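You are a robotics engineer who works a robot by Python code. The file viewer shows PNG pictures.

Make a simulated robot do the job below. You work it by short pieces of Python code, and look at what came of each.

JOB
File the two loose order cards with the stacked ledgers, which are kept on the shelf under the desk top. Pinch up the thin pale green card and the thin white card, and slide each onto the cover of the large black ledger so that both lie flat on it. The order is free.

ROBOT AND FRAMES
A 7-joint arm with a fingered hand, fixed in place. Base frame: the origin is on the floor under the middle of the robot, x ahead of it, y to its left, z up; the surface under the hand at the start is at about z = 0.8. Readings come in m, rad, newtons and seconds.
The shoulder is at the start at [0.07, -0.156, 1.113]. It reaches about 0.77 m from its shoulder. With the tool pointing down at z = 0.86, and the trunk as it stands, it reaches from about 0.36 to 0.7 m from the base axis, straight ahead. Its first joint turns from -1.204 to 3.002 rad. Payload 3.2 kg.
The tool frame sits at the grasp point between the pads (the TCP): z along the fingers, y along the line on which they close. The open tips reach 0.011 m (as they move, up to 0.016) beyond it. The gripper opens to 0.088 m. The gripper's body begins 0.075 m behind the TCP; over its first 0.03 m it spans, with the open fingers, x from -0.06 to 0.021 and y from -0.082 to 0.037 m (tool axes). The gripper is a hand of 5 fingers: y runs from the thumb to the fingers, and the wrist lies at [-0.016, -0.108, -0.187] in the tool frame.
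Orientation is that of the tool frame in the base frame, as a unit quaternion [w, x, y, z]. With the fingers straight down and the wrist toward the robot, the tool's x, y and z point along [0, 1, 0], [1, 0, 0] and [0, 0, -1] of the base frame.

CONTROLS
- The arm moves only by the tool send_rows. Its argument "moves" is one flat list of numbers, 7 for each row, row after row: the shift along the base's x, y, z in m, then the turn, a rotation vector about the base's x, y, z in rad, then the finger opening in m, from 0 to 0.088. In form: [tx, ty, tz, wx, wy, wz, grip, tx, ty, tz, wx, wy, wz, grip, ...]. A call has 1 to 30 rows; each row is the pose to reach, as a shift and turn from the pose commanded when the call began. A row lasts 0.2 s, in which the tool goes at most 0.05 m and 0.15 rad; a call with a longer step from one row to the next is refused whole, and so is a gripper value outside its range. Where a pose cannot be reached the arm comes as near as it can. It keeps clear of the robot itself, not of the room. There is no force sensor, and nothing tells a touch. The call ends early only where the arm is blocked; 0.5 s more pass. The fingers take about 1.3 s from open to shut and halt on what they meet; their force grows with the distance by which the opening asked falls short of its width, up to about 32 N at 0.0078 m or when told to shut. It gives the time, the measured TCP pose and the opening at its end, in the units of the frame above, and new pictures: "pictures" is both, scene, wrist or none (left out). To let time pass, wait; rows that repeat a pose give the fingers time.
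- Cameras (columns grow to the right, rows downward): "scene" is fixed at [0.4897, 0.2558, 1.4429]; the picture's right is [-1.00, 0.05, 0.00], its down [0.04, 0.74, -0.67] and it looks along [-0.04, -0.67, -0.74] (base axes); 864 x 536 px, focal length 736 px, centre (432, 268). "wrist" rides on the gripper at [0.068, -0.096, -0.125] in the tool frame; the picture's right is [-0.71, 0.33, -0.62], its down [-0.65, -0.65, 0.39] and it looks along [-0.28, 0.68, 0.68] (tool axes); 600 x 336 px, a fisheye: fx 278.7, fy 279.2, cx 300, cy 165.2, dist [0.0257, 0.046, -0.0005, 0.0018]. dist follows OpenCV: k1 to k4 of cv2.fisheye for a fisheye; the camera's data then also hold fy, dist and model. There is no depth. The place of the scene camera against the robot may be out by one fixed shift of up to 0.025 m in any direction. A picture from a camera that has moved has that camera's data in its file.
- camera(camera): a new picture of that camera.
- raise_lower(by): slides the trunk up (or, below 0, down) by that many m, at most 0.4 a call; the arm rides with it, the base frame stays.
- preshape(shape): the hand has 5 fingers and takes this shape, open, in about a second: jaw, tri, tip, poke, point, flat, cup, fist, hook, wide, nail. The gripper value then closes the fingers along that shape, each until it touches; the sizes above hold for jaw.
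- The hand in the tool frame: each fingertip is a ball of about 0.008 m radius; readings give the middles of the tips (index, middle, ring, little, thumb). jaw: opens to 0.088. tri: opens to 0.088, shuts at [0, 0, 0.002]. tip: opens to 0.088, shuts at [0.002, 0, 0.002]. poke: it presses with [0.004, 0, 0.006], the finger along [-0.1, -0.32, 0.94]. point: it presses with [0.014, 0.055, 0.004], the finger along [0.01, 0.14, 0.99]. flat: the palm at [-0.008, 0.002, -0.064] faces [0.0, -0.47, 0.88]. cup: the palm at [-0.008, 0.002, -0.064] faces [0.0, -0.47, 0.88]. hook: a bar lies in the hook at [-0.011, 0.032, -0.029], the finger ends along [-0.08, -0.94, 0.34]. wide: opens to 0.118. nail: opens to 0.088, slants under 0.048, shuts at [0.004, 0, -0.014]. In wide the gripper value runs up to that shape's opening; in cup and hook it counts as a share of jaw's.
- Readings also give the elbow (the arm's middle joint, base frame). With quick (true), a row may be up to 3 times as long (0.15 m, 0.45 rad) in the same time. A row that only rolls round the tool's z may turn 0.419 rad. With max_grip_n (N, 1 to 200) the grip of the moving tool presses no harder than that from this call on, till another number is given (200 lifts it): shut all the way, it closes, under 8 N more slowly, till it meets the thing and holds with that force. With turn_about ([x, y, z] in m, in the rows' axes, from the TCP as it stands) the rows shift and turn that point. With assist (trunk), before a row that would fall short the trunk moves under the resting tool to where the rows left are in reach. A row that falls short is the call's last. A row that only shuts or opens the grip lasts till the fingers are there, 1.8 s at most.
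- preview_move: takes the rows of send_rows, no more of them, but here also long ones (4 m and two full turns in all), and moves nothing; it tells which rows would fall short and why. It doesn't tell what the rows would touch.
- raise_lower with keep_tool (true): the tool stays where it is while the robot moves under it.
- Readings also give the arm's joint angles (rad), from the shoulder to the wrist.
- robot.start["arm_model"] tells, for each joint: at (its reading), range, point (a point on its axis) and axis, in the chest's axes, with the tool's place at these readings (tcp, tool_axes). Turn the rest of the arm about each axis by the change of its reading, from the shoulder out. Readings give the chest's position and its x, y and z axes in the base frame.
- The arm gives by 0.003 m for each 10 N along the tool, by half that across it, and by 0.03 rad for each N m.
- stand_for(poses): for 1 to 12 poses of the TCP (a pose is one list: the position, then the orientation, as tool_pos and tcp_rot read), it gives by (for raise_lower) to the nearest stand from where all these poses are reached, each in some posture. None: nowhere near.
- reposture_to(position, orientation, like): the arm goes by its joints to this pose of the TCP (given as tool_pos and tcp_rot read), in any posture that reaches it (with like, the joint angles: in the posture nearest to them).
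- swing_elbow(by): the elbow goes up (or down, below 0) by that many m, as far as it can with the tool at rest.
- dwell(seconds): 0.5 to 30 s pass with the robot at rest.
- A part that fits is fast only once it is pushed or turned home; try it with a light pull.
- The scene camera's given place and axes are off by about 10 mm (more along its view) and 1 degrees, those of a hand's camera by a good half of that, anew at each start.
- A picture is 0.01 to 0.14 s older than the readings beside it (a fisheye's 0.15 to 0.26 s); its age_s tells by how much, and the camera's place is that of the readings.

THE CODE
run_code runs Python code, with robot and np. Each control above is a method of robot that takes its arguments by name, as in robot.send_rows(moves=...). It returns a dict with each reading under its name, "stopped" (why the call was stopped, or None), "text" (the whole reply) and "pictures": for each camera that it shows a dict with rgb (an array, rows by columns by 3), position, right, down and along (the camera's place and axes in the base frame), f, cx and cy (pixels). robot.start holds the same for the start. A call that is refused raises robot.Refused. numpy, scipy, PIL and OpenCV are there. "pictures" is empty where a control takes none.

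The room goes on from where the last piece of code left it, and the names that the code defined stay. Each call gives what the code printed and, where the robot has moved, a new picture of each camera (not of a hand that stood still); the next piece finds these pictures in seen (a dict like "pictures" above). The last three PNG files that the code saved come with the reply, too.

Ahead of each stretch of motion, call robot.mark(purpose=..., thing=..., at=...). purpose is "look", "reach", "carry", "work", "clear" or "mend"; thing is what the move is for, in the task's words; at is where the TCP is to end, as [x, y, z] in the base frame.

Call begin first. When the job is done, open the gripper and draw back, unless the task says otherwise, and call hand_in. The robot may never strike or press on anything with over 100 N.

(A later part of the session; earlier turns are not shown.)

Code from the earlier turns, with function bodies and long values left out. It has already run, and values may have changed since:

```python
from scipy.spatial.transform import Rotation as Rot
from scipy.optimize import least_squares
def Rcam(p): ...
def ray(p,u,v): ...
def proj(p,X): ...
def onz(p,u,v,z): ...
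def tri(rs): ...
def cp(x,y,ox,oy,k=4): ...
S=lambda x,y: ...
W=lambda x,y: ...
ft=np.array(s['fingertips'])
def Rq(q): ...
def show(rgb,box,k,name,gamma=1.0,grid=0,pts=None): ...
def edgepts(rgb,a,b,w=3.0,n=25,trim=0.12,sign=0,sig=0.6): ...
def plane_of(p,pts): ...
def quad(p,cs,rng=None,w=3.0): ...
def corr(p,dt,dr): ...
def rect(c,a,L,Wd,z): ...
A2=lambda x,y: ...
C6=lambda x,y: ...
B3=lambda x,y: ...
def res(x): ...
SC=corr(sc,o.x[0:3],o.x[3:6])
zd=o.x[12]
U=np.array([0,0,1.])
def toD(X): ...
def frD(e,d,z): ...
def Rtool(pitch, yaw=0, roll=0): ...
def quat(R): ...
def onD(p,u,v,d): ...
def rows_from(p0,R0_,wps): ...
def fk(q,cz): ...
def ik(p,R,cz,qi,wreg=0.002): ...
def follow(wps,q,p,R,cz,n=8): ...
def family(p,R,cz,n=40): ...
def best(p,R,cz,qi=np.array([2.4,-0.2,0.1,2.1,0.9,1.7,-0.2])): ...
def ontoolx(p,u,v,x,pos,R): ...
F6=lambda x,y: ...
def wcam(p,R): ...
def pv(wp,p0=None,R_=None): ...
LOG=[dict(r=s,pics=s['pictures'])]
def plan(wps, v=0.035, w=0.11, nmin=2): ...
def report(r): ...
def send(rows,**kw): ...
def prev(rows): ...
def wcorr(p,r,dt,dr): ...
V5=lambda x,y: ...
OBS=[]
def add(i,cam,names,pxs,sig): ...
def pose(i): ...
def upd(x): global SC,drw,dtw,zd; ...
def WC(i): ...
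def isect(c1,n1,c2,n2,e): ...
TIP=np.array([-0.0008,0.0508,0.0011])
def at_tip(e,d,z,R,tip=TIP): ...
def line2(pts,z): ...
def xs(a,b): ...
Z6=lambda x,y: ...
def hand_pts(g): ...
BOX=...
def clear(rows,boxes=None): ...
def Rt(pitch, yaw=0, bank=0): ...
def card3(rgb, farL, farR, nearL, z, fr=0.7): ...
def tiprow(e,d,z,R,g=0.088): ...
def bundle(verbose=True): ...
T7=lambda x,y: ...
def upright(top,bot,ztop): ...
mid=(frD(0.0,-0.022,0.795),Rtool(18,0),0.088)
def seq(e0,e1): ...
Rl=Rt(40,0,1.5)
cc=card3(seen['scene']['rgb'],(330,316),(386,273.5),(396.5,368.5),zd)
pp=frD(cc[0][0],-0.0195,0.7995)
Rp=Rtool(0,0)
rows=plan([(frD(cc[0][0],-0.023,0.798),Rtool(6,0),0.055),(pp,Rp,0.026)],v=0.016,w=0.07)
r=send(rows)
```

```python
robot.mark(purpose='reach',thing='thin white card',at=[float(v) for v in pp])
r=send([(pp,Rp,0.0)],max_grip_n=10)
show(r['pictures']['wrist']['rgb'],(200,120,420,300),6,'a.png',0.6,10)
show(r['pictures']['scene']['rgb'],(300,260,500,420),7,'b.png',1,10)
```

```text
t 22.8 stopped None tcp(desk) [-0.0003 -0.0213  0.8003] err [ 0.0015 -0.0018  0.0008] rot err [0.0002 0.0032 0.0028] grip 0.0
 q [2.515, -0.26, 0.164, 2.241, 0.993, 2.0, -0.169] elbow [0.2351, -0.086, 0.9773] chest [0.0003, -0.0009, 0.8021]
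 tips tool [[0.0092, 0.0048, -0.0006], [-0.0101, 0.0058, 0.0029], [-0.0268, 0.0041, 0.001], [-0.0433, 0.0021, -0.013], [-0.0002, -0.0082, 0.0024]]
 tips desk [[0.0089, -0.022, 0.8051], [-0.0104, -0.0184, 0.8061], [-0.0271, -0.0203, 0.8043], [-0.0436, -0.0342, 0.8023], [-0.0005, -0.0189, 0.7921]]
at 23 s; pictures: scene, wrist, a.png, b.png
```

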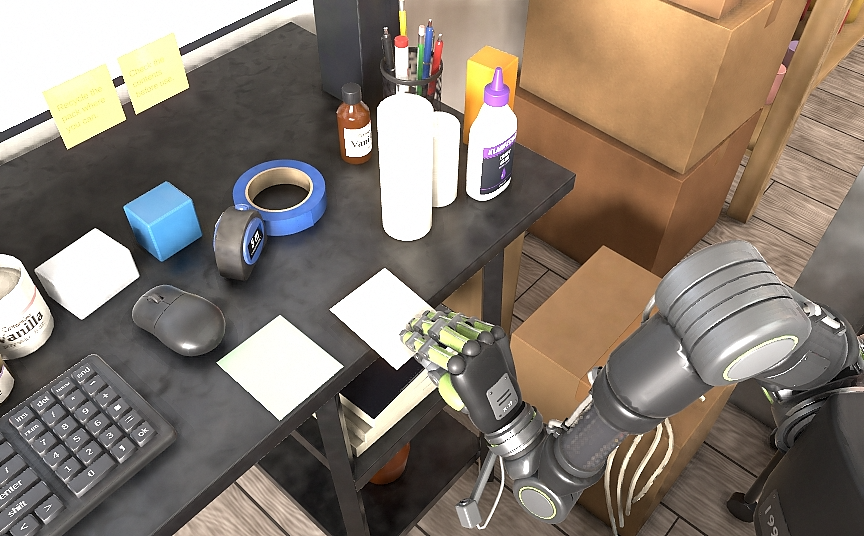

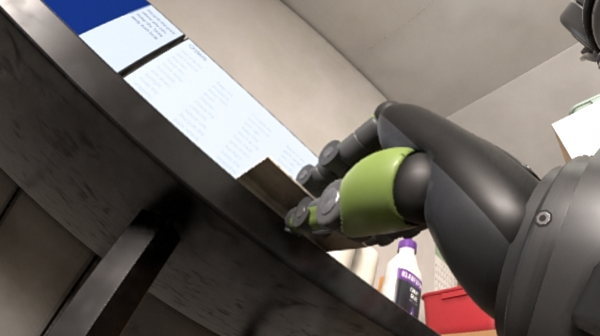

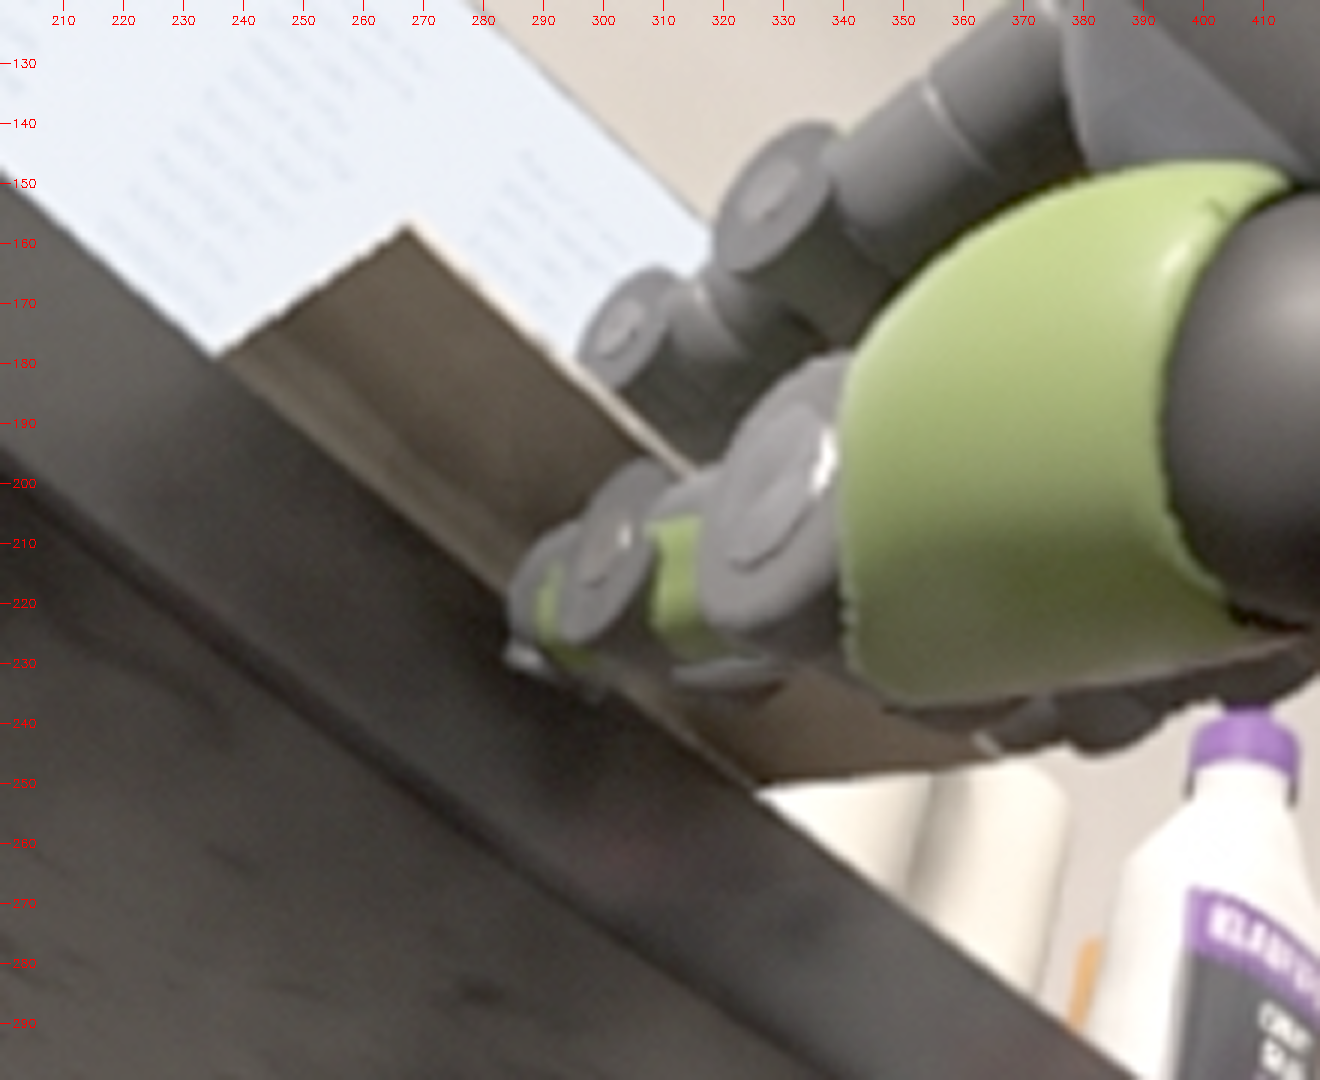

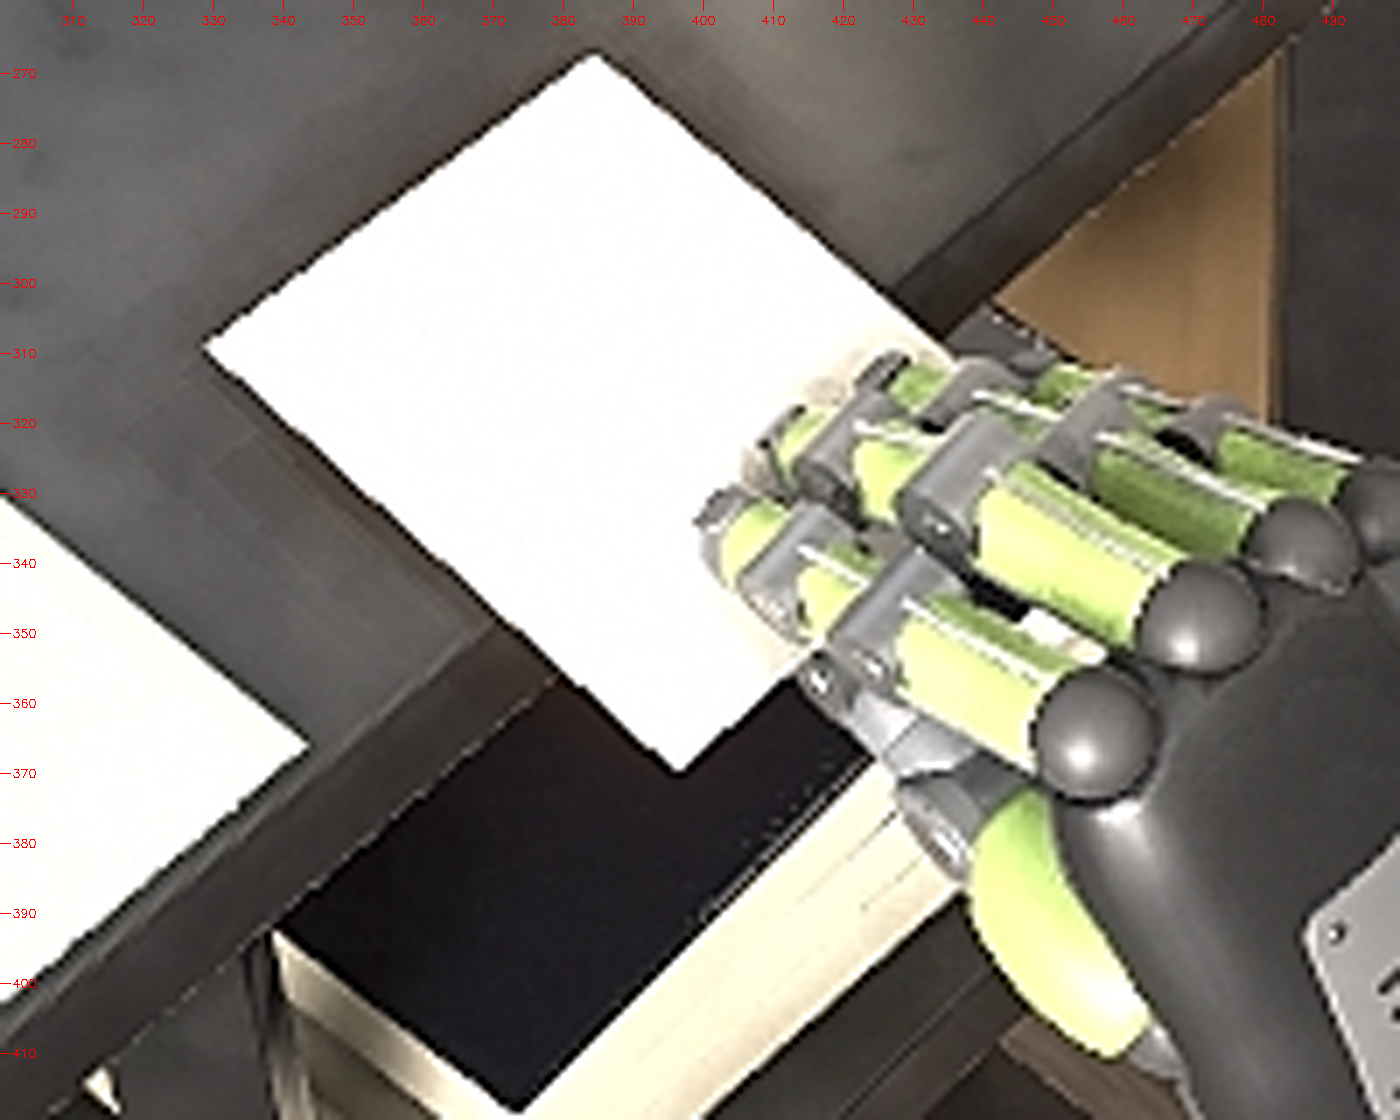

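```python
CL,CW=0.1010,0.0858
def card_fit(i,obs,x0=None):
    # corners 0 farL,1 farR,2 nearR,3 nearL; returns the corners in the tool frame
    p,R=pose(i)
    loc=np.array([[CW/2,0,CL/2],[-CW/2,0,CL/2],[-CW/2,0,-CL/2],[CW/2,0,-CL/2]])
    def cor(x): return x[:3]+loc@Rot.from_rotvec(x[3:]).as_matrix().T
    def f(x):
        C=p+cor(x)@R.T; r=[]
        for cam,k_,u in obs: r+=list(proj(SC if cam=='s' else WC(i),C[k_])-u)
        n=Rot.from_rotvec(x[3:]).as_matrix()[:,1]
        r.append(((np.array([0,-0.001,0.002])-x[:3])@n)/0.001)
        return r
    o_=least_squares(f,[0,0,0.035,0,0,0]); print('fit',o_.x[:3],np.degrees(o_.x[3:]),np.round(o_.fun,1)); return cor(o_.x)
k=len(LOG)-1; Q=lambda x,y:cp(x,y,300,260,7)
CT=card_fit(k,[('s',0,Q(203,347)),('s',1,Q(594,50)),('s',3,Q(679,774)),('w',3,cp(410,217,200,120,6))]); print(CT)
BOX.update({'shelf':([-0.28,0.033,0.435],[0.07,0.45,0.461]),'stack':([-0.235,0.054,0.46],[0.03,0.4,0.486]),'stack2':([-0.23,0.057,0.46],[0.015,0.4,0.512]),'top':([-0.223,0.058,0.46],[-0.003,0.36,0.537]),
  'green':([0.0755,0.005,0.8],[0.162,0.106,0.801])})
BOX['desk']=([-0.34,0.001,0.773],[1.0,0.6,0.7995])
def cardclear(rows,CT):
    res={}; pts=[CT[a]+(CT[(a+1)%4]-CT[a])*t for a in range(4) for t in np.linspace(0,1,12)]
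    for k_,(p,R,g) in enumerate(rows):
        X=toD(p+np.array(pts)@R.T)
        for n,(lo,hi) in BOX.items():
            dd=np.linalg.norm(np.maximum(0,np.maximum(np.array(lo)-X,X-np.array(hi))),axis=1).min()
            if dd<res.get(n,(9,))[0]: res[n]=(round(float(dd),4),k_)
    return res
wp=[(frD(-0.002,-0.028,0.812),Rtool(4,0),0),(frD(0.001,-0.062,0.822),Rtool(13,-3),0),(frD(0.003,-0.098,0.812),Rtool(23,-8),0),(frD(-0.003,-0.102,0.765),Rtool(32,-12),0),
    (frD(-0.035,-0.075,0.69),Rtool(32,-12),0),(frD(-0.105,-0.04,0.625),Rtool(25,-6),0),(frD(-0.160,-0.005,0.578),Rtool(17,1),0)]
rows=plan(wp,v=0.032,w=0.09)
print(len(rows),prev(rows)); print(clear(rows)); print(cardclear(rows[1:],CT))
for p,R,g in rows: print(toD(p),toD(p+R@CT[0]),toD(p+R@CT[1]))
```

```text
fit [-0.0021  0.0041  0.0353] [-9.4241  0.1088  0.3779] [ 0.3  0.3 -0.  -0.4 -0.5 -0.   0.2 -0.1  0.4]
[[ 0.0409  0.0126  0.085 ]
 [-0.0449  0.0121  0.0853]
 [-0.045  -0.0044 -0.0144]
 [ 0.0408 -0.0039 -0.0146]]
18 every row is in reach
{'desk': (0.0152, 0, [0.0, -0.009, 0.002]), 'legL': (0.0415, 0, [0.0, -0.009, 0.002]), 'legR': (0.0857, 17, [0.0, -0.009, 0.002]), 'shelf': (0.1051, 17, [0.0, -0.009, 0.002]), 'stack': (0.0926, 17, [0.0, -0.009, 0.002]), 'stack2': (0.0751, 17, [0.0, -0.009, 0.002]), 'top': (0.0617, 17, [0.0, -0.009, 0.002]), 'green': (0.0731, 0, [0.0, -0.009, 0.002])}
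{'desk': (0.0056, 3), 'legL': (0.0163, 5), 'legR': (0.0501, 16), 'shelf': (0.1036, 16), 'stack': (0.0786, 16), 'stack2': (0.0526, 16), 'top': (0.0276, 16), 'green': (0.0396, 3)}
[-0.002  -0.0252  0.8094] [0.0389 0.0603 0.8178] [-0.0469  0.0605  0.8172]
[-0.0016 -0.0348  0.8156] [0.0388 0.0513 0.8191] [-0.047   0.051   0.8185]
[-0.0002 -0.0492  0.8204] [0.0383 0.0378 0.8183] [-0.0475  0.0356  0.8177]
[ 0.0012 -0.0648  0.8219] [0.0371 0.023  0.814 ] [-0.0485  0.0181  0.8134]
[ 0.0033 -0.0827  0.8194] [0.0362 0.0056 0.8055] [-0.0493 -0.0023  0.8048]
[ 0.0036 -0.0967  0.8136] [ 0.0332 -0.0085  0.7934] [-0.0518 -0.0198  0.7928]
[ 0.0003 -0.1004  0.7982] [ 0.0265 -0.0132  0.7703] [-0.058  -0.0282  0.7697]
[-0.0026 -0.1019  0.7694] [ 0.0211 -0.0162  0.7352] [-0.0628 -0.0341  0.7346]
[-0.0087 -0.098   0.7415] [ 0.0149 -0.0124  0.7071] [-0.069  -0.0303  0.7066]
[-0.0222 -0.086   0.7122] [ 0.0015 -0.0003  0.6778] [-0.0824 -0.0183  0.6772]
[-0.0373 -0.0733  0.6865] [-0.0136  0.0123  0.6522] [-0.0975 -0.0056  0.6516]
[-0.0561 -0.0629  0.6654] [-0.031   0.023   0.6329] [-0.1152  0.0067  0.6323]
[-0.0782 -0.0531  0.6469] [-0.0501  0.0331  0.6178] [-0.1349  0.0199  0.6172]
[-0.0992 -0.0432  0.63  ] [-0.068   0.0431  0.6045] [-0.1533  0.0332  0.6039]
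[-0.1172 -0.0328  0.6142] [-0.0832  0.0533  0.592 ] [-0.1687  0.0463  0.5914]
[-0.1335 -0.0227  0.6002] [-0.0965  0.063   0.5813] [-0.1822  0.059   0.5806]
[-0.1478 -0.0133  0.5881] [-0.108   0.0717  0.5724] [-0.1938  0.0707  0.5718]
[-0.16  -0.005  0.578] [-0.1176  0.0793  0.5652] [-0.2034  0.0808  0.5646]
at 23 s; pictures: scene, wrist
```

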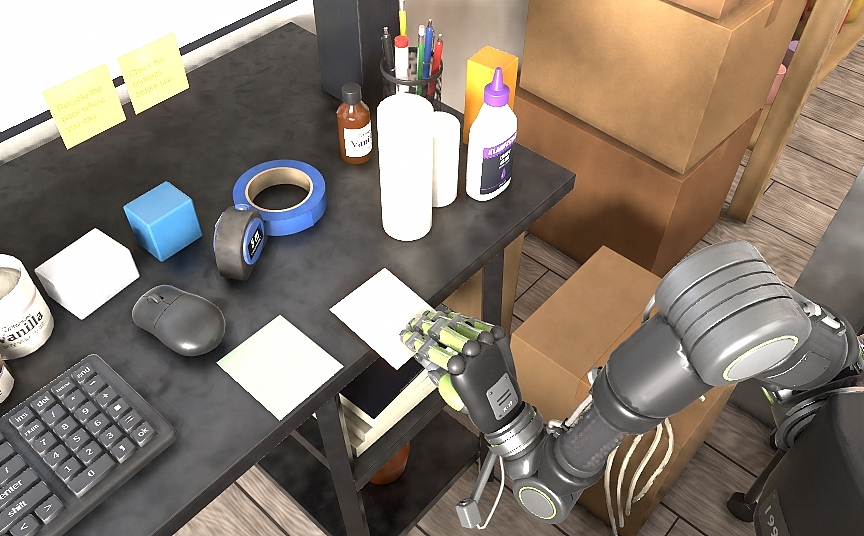

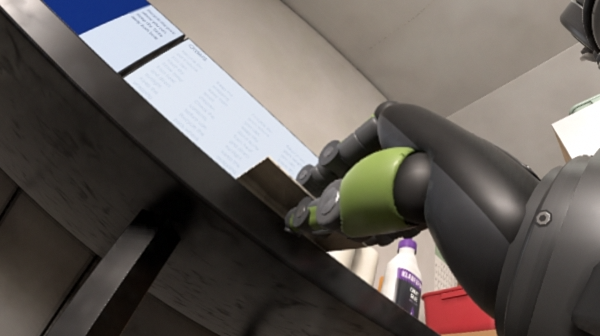

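```python
wp=[(frD(-0.002,-0.028,0.814),Rtool(4,0),0),(frD(0.001,-0.066,0.829),Rtool(13,-3),0),(frD(0.005,-0.106,0.82),Rtool(23,-9),0),(frD(0.0,-0.110,0.765),Rtool(32,-13),0),
    (frD(-0.035,-0.078,0.69),Rtool(32,-12),0),(frD(-0.105,-0.038,0.622),Rtool(25,-6),0),(frD(-0.163,0.005,0.573),Rtool(17,1.5),0)]
rows=plan(wp,v=0.032,w=0.09)
t=prev(rows); print(len(rows),t); cl=cardclear(rows[1:],CT); print(cl)
if t=='every row is in reach':
    robot.mark(purpose='carry',thing='thin white card',at=[float(v) for v in frD(-0.163,0.046,0.538)])
    r=send(rows)
    show(r['pictures']['scene']['rgb'],(340,270,580,470),6,'b.png',1,10)
    show(r['pictures']['wrist']['rgb'],(0,0,450,336),3,'a.png',0.6,20)
```

```text
18 every row is in reach
{'desk': (0.0129, 3), 'legL': (0.0231, 5), 'legR': (0.0468, 16), 'shelf': (0.0986, 16), 'stack': (0.0736, 16), 'stack2': (0.0476, 16), 'top': (0.0226, 16), 'green': (0.0413, 3)}
t 26.8 stopped None tcp(desk) [-0.1624  0.0041  0.5725] err [ 0.0006 -0.0009 -0.0005] rot err [-0.0021  0.0025  0.0055] grip 0.0
 q [1.646, -0.215, -0.271, 2.128, 1.089, 1.934, 0.592] elbow [0.3165, -0.112, 0.7952] chest [0.0003, -0.0006, 0.8024]
 tips tool [[0.0092, 0.0048, -0.0006], [-0.009, 0.0046, 0.0028], [-0.0273, 0.003, -0.0004], [-0.0433, 0.0021, -0.013], [-0.0002, -0.0082, 0.0024]]
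 tips desk [[-0.1532, 0.0046, 0.5773], [-0.1713, 0.0084, 0.5761], [-0.1897, 0.0055, 0.5754], [-0.2061, -0.0063, 0.5782], [-0.1626, 0.004, 0.564]]
at 27 s; pictures: scene, wrist, b.png, a.png
```

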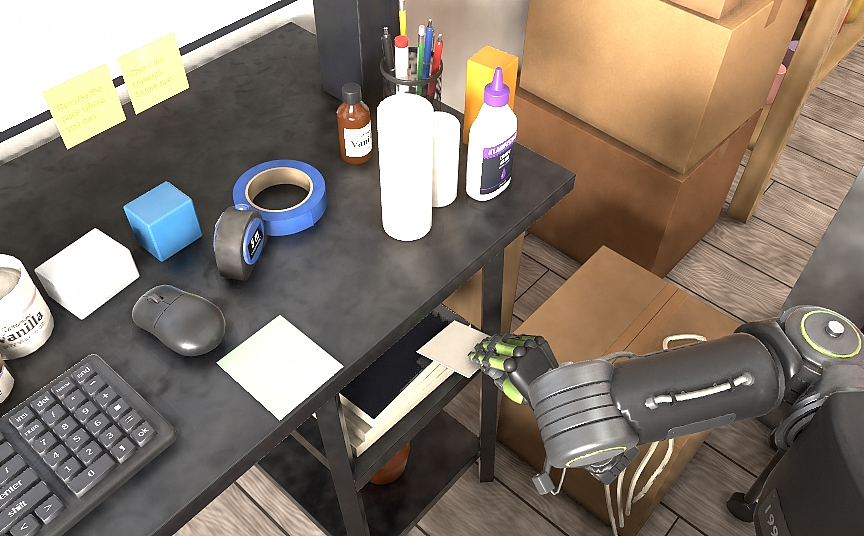

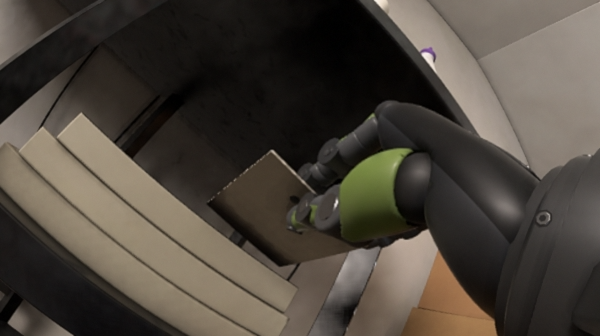

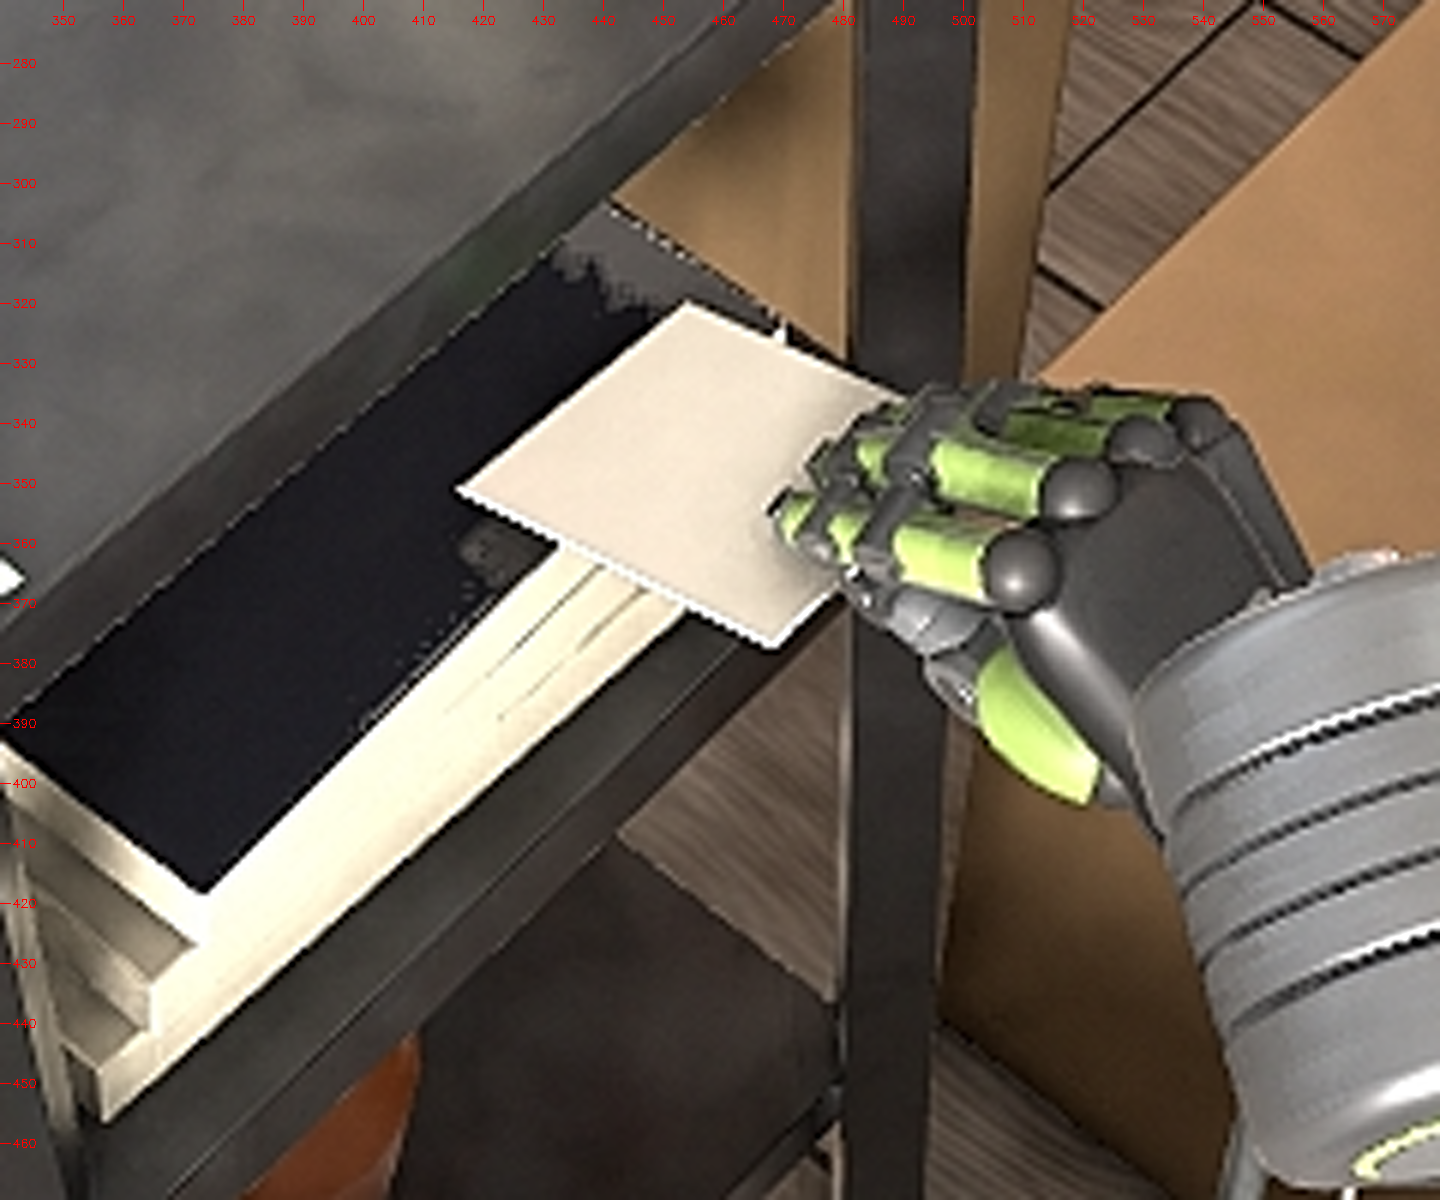

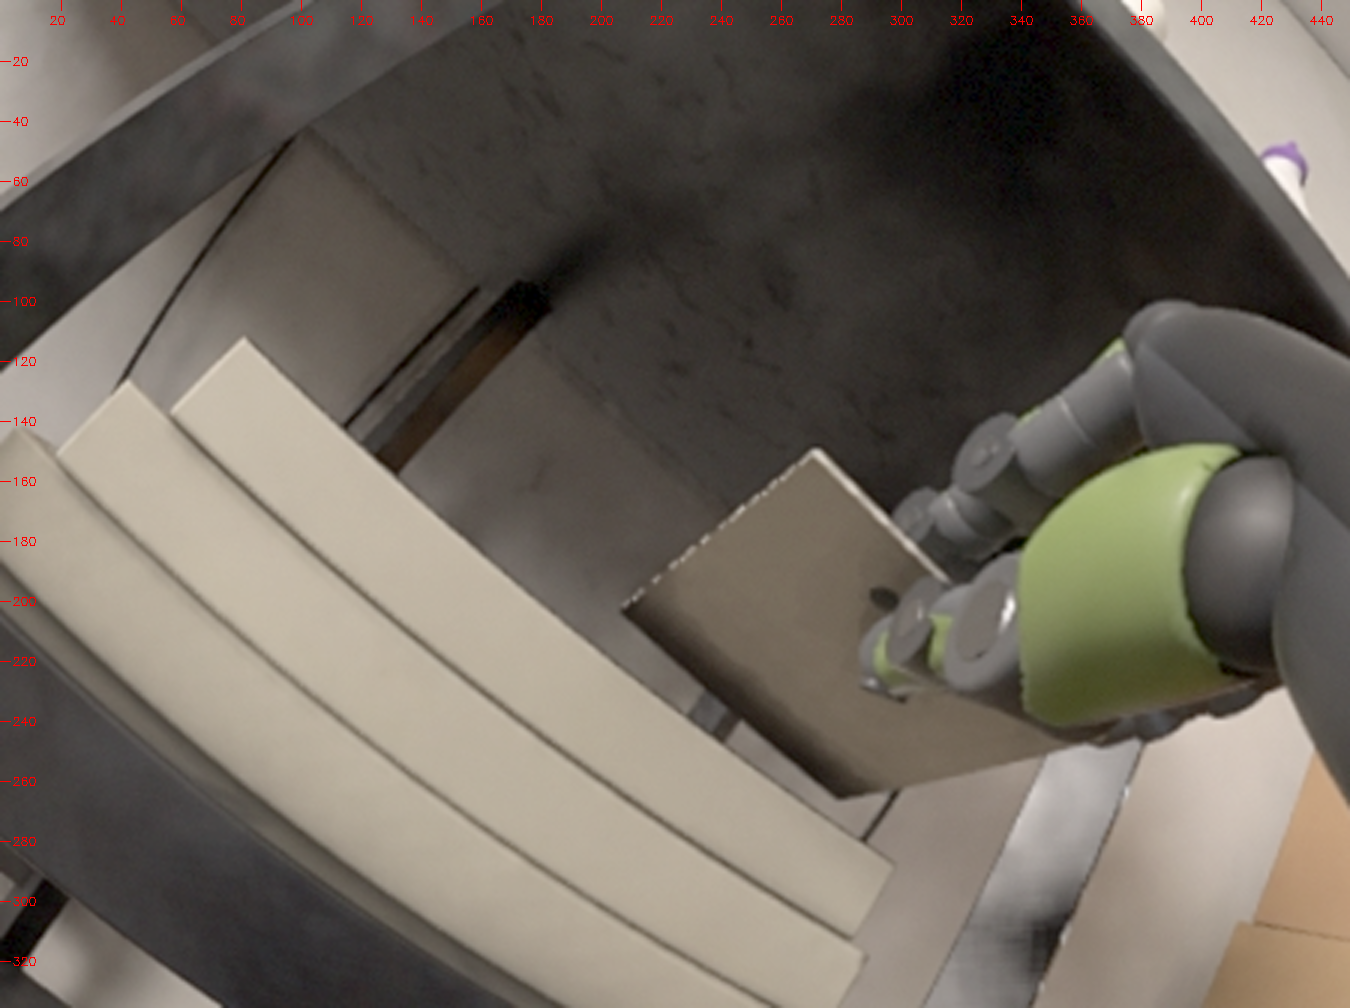

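```python
k=len(LOG)-1; Q=lambda x,y:cp(x,y,340,270,6); wk=LOG[k]['pics']['wrist']
add(0,'scene',['w:LFL','w:LFR','w:L2R','w:L3R'],[C6(503,834),C6(1086,262),C6(1105,318),C6(1124,378)][:4],0.5)
OBS[:]=[o_ for o_ in OBS if o_[2]!='w:L3R']
add(k,'wrist',['w:LFL','w:LFR','w:L2R'],[B3(244,336),B3(894,866),B3(867,957)],0.5)
add(0,'wrist',['w:LFL'],[cp(635,513,130,235,10)],0.6)
add(k,'scene',['t:cFL','t:cFR','t:cNL'],[Q(455,488),Q(688,300),Q(773,648)],0.5)
add(k,'wrist',['t:cFL','t:cFR','t:cNL'],[B3(620,606),B3(840,797),B3(817,448)],0.7)
x,PTS=bundle(); upd(x)
for n in ['w:LFL','w:LFR','w:L2R','z:g0','z:g3']: print(n,toD(PTS[n]))
for n in ['t:cFL','t:cFR','t:cNL']: print(n,PTS[n])
CT=card_fit(k,[('s',0,Q(455,488)),('s',1,Q(688,300)),('s',3,Q(773,648)),('w',0,B3(620,606)),('w',1,B3(840,797)),('w',3,B3(817,448))]); print(CT)
p,R=pose(k); print(toD(p+CT@R.T))
```

```text
x [ 0.0001  0.0069 -0.0075  0.0059  0.0138  0.0064 -0.0002 -0.0071  0.0022 -0.0055 -0.0021 -0.0015  0.8008] 
sd [0.0029 0.0037 0.0041 0.0031 0.0031 0.0041 0.0012 0.0018 0.0015 0.0033 0.0035 0.004  0.0009]
rms 0.32895448475412326 tips [-0.813   0.0459 -0.8113 -0.2412]
w:LFL [-0.0043  0.0588  0.5357]
w:LFR [-0.2228  0.0673  0.5358]
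w:L2R [-0.2284  0.0639  0.5096]
z:g0 [0.1612 0.0044 0.8008]
z:g3 [0.0753 0.0051 0.8008]
t:cFL [0.0402 0.0047 0.0858]
t:cFR [-0.0455 -0.0017  0.0841]
t:cNL [ 0.0411  0.0023 -0.0158]
fit [-0.0021  0.      0.0341] [-1.4473 -0.5632  4.2504] [ 0.7 -0.2  0.  -0.1  0.2  0.  -0.1 -0.2 -0.2  0.1 -0.2  0.1 -0.3]
[[ 0.0401  0.0045  0.0849]
 [-0.0454 -0.0019  0.0842]
 [-0.0444 -0.0044 -0.0168]
 [ 0.0412  0.0019 -0.016 ]]
[[-0.1197  0.0854  0.5522]
 [-0.2052  0.0855  0.5461]
 [-0.2073 -0.0118  0.573 ]
 [-0.1217 -0.012   0.5791]]
at 27 s; pictures: none, as the robot has not moved
```

```python
BOX.update({'top':([-0.223,0.0645,0.46],[-0.003,0.36,0.5357]),'stack2':([-0.229,0.0615,0.46],[0.015,0.4,0.511]),'stack':([-0.235,0.056,0.46],[0.03,0.4,0.486])})
pl=frD(-0.1625,0.0485,0.539); Rpl=Rt(6,2.8,3)
rows=plan([(frD(-0.163,0.031,0.554),Rt(10.5,2.4,2),0),(frD(-0.1626,0.045,0.544),Rt(7,2.8,3),0),(pl,Rpl,0)],v=0.012,w=0.05)
t=prev(rows); print(len(rows),t,clear(rows))
for p,R,g in rows: print(toD(p),toD(p+R@CT[0]),toD(p+R@CT[1]))
if t=='every row is in reach':
    robot.mark(purpose='carry',thing='thin white card',at=[float(v) for v in pl])
    r=send(rows)
    show(r['pictures']['scene']['rgb'],(340,270,580,470),6,'b.png',1,10)
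    show(r['pictures']['wrist']['rgb'],(100,80,420,336),4,'a.png',0.6,20)
```

```text
6 every row is in reach {'desk': (0.1657, 0, [-0.008, 0.011, -0.08]), 'legL': (0.1371, 5, [0.068, -0.096, -0.125]), 'legR': (0.0689, 5, [-0.008, 0.011, -0.08]), 'shelf': (0.0484, 5, [0.0, -0.023, -0.028]), 'stack': (0.0332, 5, [0.0, -0.016, -0.011]), 'stack2': (0.0128, 5, [0.0, -0.009, 0.002]), 'top': (0.0054, 5, [0.0, -0.009, 0.002]), 'green': (0.3077, 0, [-0.008, 0.011, -0.08])}
[-0.1631  0.0108  0.5687] [-0.1206  0.0926  0.5499] [-0.2063  0.0927  0.5447]
[-0.1631  0.0186  0.563 ] [-0.1204  0.1007  0.5466] [-0.2061  0.1015  0.5422]
[-0.163   0.0274  0.5566] [-0.12    0.1099  0.543 ] [-0.2057  0.1113  0.5395]
[-0.1629  0.0365  0.5504] [-0.1194  0.1192  0.5396] [-0.2051  0.1213  0.5371]
[-0.1626  0.0443  0.5447] [-0.1188  0.127   0.5365] [-0.2045  0.1297  0.5347]
[-0.1625  0.0485  0.539 ] [-0.1186  0.1314  0.5325] [-0.2043  0.1341  0.5307]
t 28.4 stopped None tcp(desk) [-0.1608  0.0484  0.5401] err [ 0.0017 -0.0001  0.0011] rot err [-0.0054 -0.0009 -0.0039] grip 0.0
 q [1.36, -0.157, -0.431, 1.707, 1.141, 1.958, 0.499] elbow [0.3065, -0.1265, 0.7245] chest [0.0, -0.0018, 0.8008]
 tips tool [[0.0092, 0.0048, -0.0006], [-0.009, 0.0046, 0.0028], [-0.0292, 0.0037, 0.0012], [-0.0433, 0.0021, -0.013], [0.001, -0.0079, 0.0022]]
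 tips desk [[-0.1514, 0.0478, 0.5444], [-0.1694, 0.052, 0.5449], [-0.1897, 0.0512, 0.5452], [-0.2044, 0.0376, 0.5458], [-0.1602, 0.0498, 0.532]]
at 28 s; pictures: scene, wrist, b.png, a.png
```

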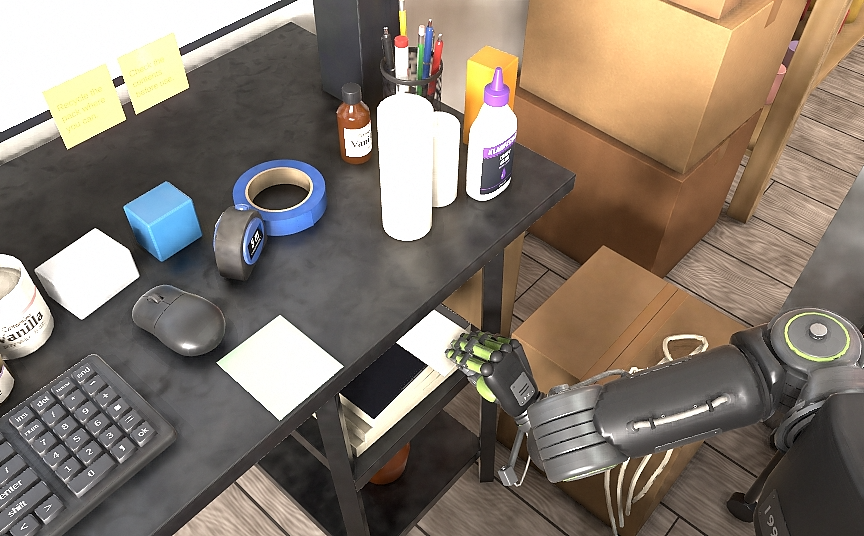

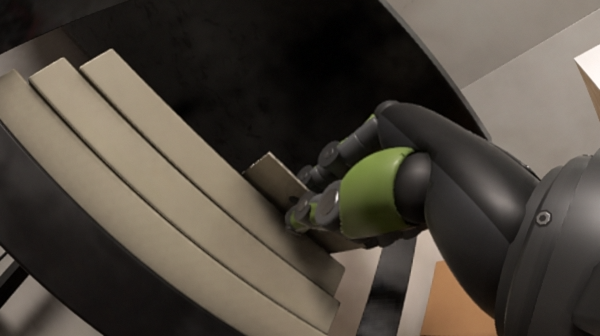

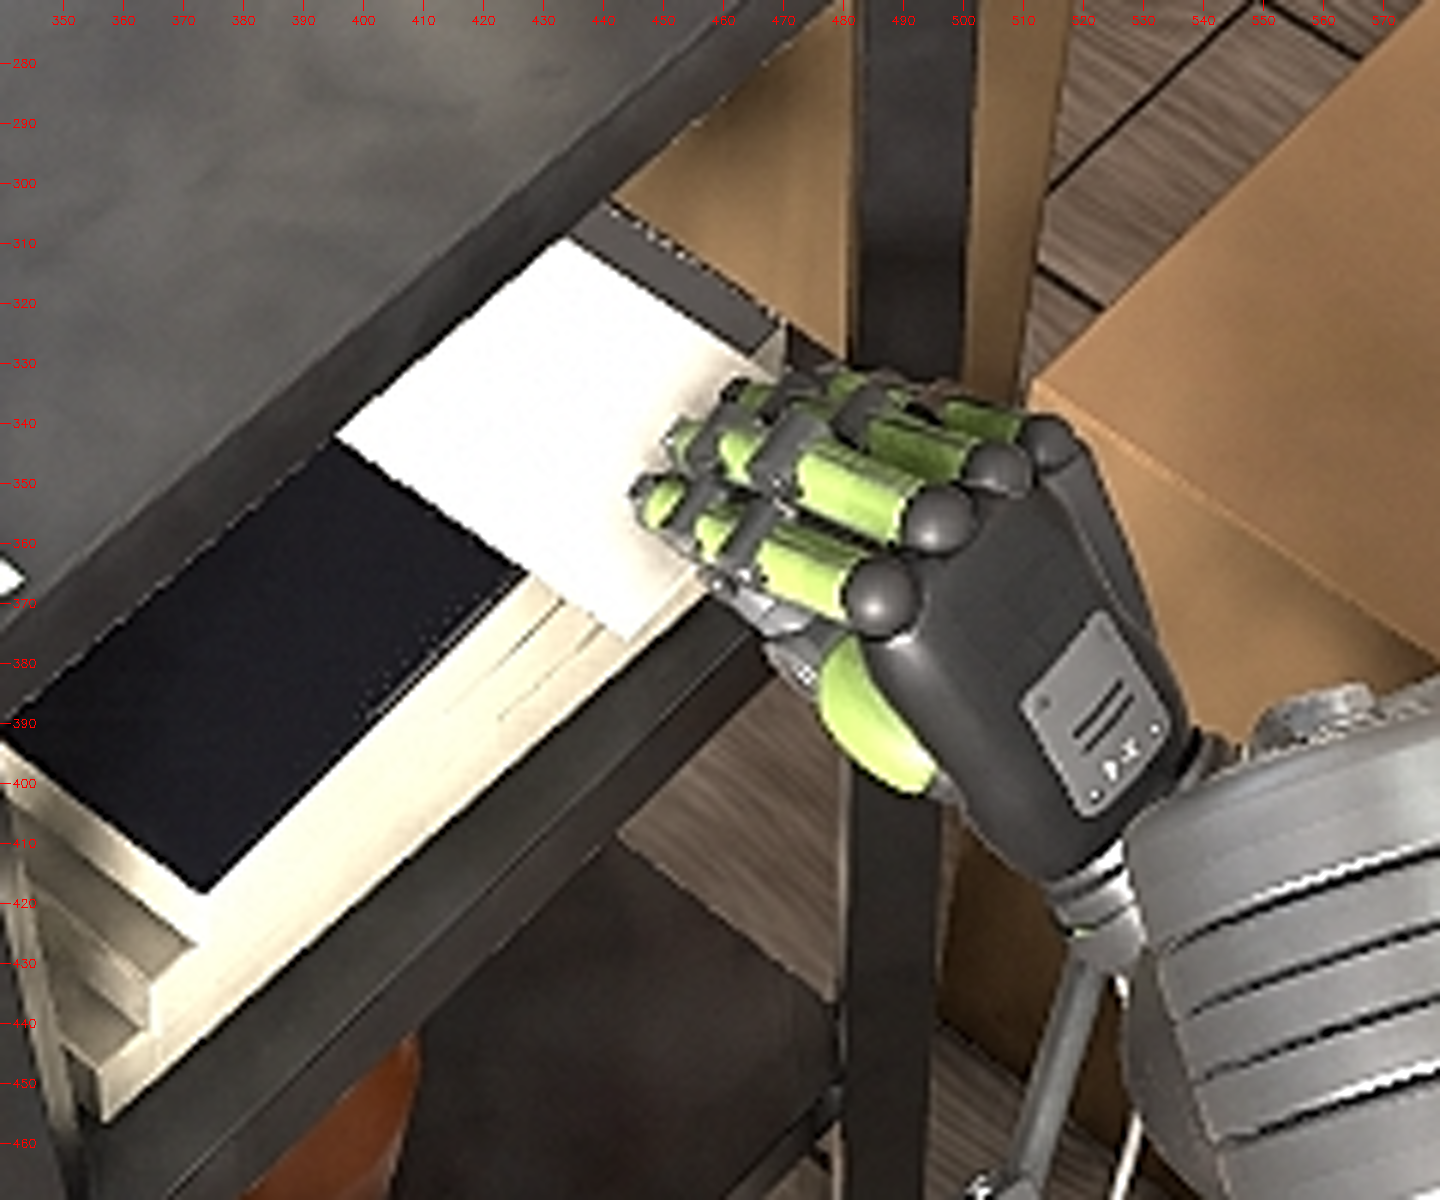

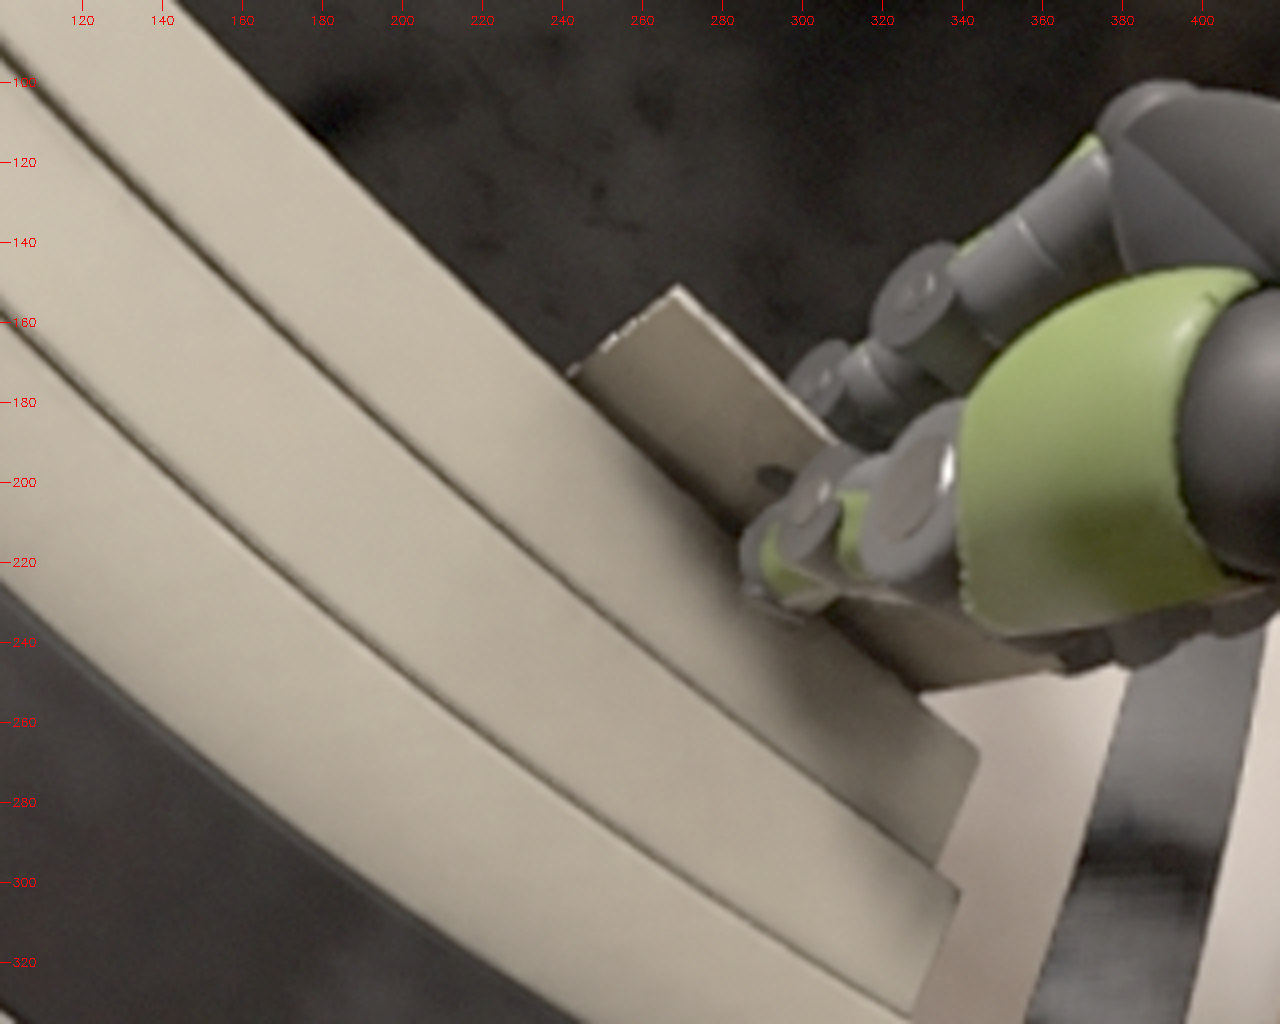

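```python
k=len(LOG)-1
X,er=tri([ray(SC,*Q(627,643)),ray(WC(k),*cp(679,284,100,80,4))]); print('nearL',toD(X),er,[toD(onz(SC,*Q(*u),0.5372)) for u in [(333,433),(565,236)]])
MID=np.array(ft[1])
def midrow(e,d,z,R,g=0.088): return (frD(e,d,z)-R@MID,R,g)
Rq_=Rt(57,2.5,5)
rows2=plan([(frD(-0.1625,0.041,0.535),Rt(22,2.7,3),0.058),midrow(-0.168,0.070,0.563,Rt(46,2.5,4),0.082),midrow(-0.168,0.078,0.552,Rq_)],v=0.02,w=0.1)
robot.mark(purpose='clear',thing='thin white card',at=[float(v) for v in pl])
r=send([(pl,Rpl,0.03)])
show(r['pictures']['scene']['rgb'],(340,270,580,470),6,'b.png',1,10)
rows2=plan([(frD(-0.1625,0.041,0.535),Rt(22,2.7,3),0.058),midrow(-0.168,0.070,0.563,Rt(46,2.5,4),0.082),midrow(-0.168,0.078,0.552,Rq_)],v=0.02,w=0.1)
BOX['card']=([-0.206,0.031,0.5357],[-0.118,0.134,0.5372])
print(len(rows2),prev(rows2),clear(rows2))
for p,R,g in rows2: print(toD(p+R@np.array([-0.01,0.008+g/2,0.003])),toD(p+R@np.array([0,-0.008-g/2,0.002])),round(g,3))
```

```text
nearL [-0.1205  0.0308  0.539 ] [np.float64(8.644395979930213e-05), np.float64(8.644395979930657e-05)] [array([-0.1181,  0.1273,  0.5372]), array([-0.2047,  0.1271,  0.5372])]
t 30.0 stopped None tcp(desk) [-0.1612  0.0494  0.54  ] err [0.0013 0.0009 0.001 ] rot err [ 0.0006 -0.0001 -0.0017] grip 0.0301
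 q [1.36, -0.157, -0.431, 1.707, 1.138, 1.955, 0.499] elbow [0.3074, -0.1302, 0.7224] chest [0.0001, -0.0018, 0.8008]
 tips tool [[0.0089, 0.0229, 0.0026], [-0.0101, 0.0235, 0.0033], [-0.0275, 0.0238, 0.0011], [-0.0444, 0.0216, -0.0122], [0.0007, -0.0239, 0.0034]]
 tips desk [[-0.1509, 0.0539, 0.562], [-0.1698, 0.0555, 0.5635], [-0.1873, 0.0542, 0.565], [-0.2048, 0.0416, 0.5651], [-0.1617, 0.0503, 0.5159]]
11 every row is in reach {'desk': (0.1559, 10, [-0.008, 0.011, -0.08]), 'legL': (0.1402, 0, [0.068, -0.096, -0.125]), 'legR': (0.0692, 0, [-0.008, 0.011, -0.08]), 'shelf': (0.0282, 4, [0.0, -0.041, 0.002]), 'stack': (0.0169, 1, [0.0, -0.031, 0.002]), 'stack2': (0.0073, 0, [0.0, -0.027, 0.002]), 'top': (0.0103, 0, [0.0, -0.027, 0.002]), 'green': (0.2815, 10, [0.068, -0.096, -0.125]), 'card': (0.0148, 0, [0.0, -0.027, 0.002])}
[-0.1708  0.0546  0.5641] [-0.164   0.0448  0.512 ] 0.037
[-0.1706  0.0553  0.5663] [-0.1643  0.0401  0.5074] 0.044
[-0.1702  0.0567  0.568 ] [-0.1646  0.0342  0.5029] 0.052
[-0.1699  0.0584  0.5687] [-0.165   0.0274  0.4992] 0.06
[-0.1695  0.06    0.5683] [-0.1653  0.0193  0.4963] 0.066
[-0.1691  0.0616  0.567 ] [-0.1656  0.0108  0.4943] 0.072
[-0.1687  0.0637  0.5647] [-0.1659  0.0031  0.4932] 0.077
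[-0.1684  0.0668  0.5618] [-0.1661 -0.0028  0.4931] 0.081
[-0.1682  0.0707  0.5584] [-0.1664 -0.0066  0.4937] 0.084
[-0.1681  0.0745  0.5551] [-0.1666 -0.009   0.4947] 0.087
[-0.1681  0.0778  0.5522] [-0.1668 -0.0101  0.4957] 0.088
at 30 s; pictures: scene, wrist, b.png
```

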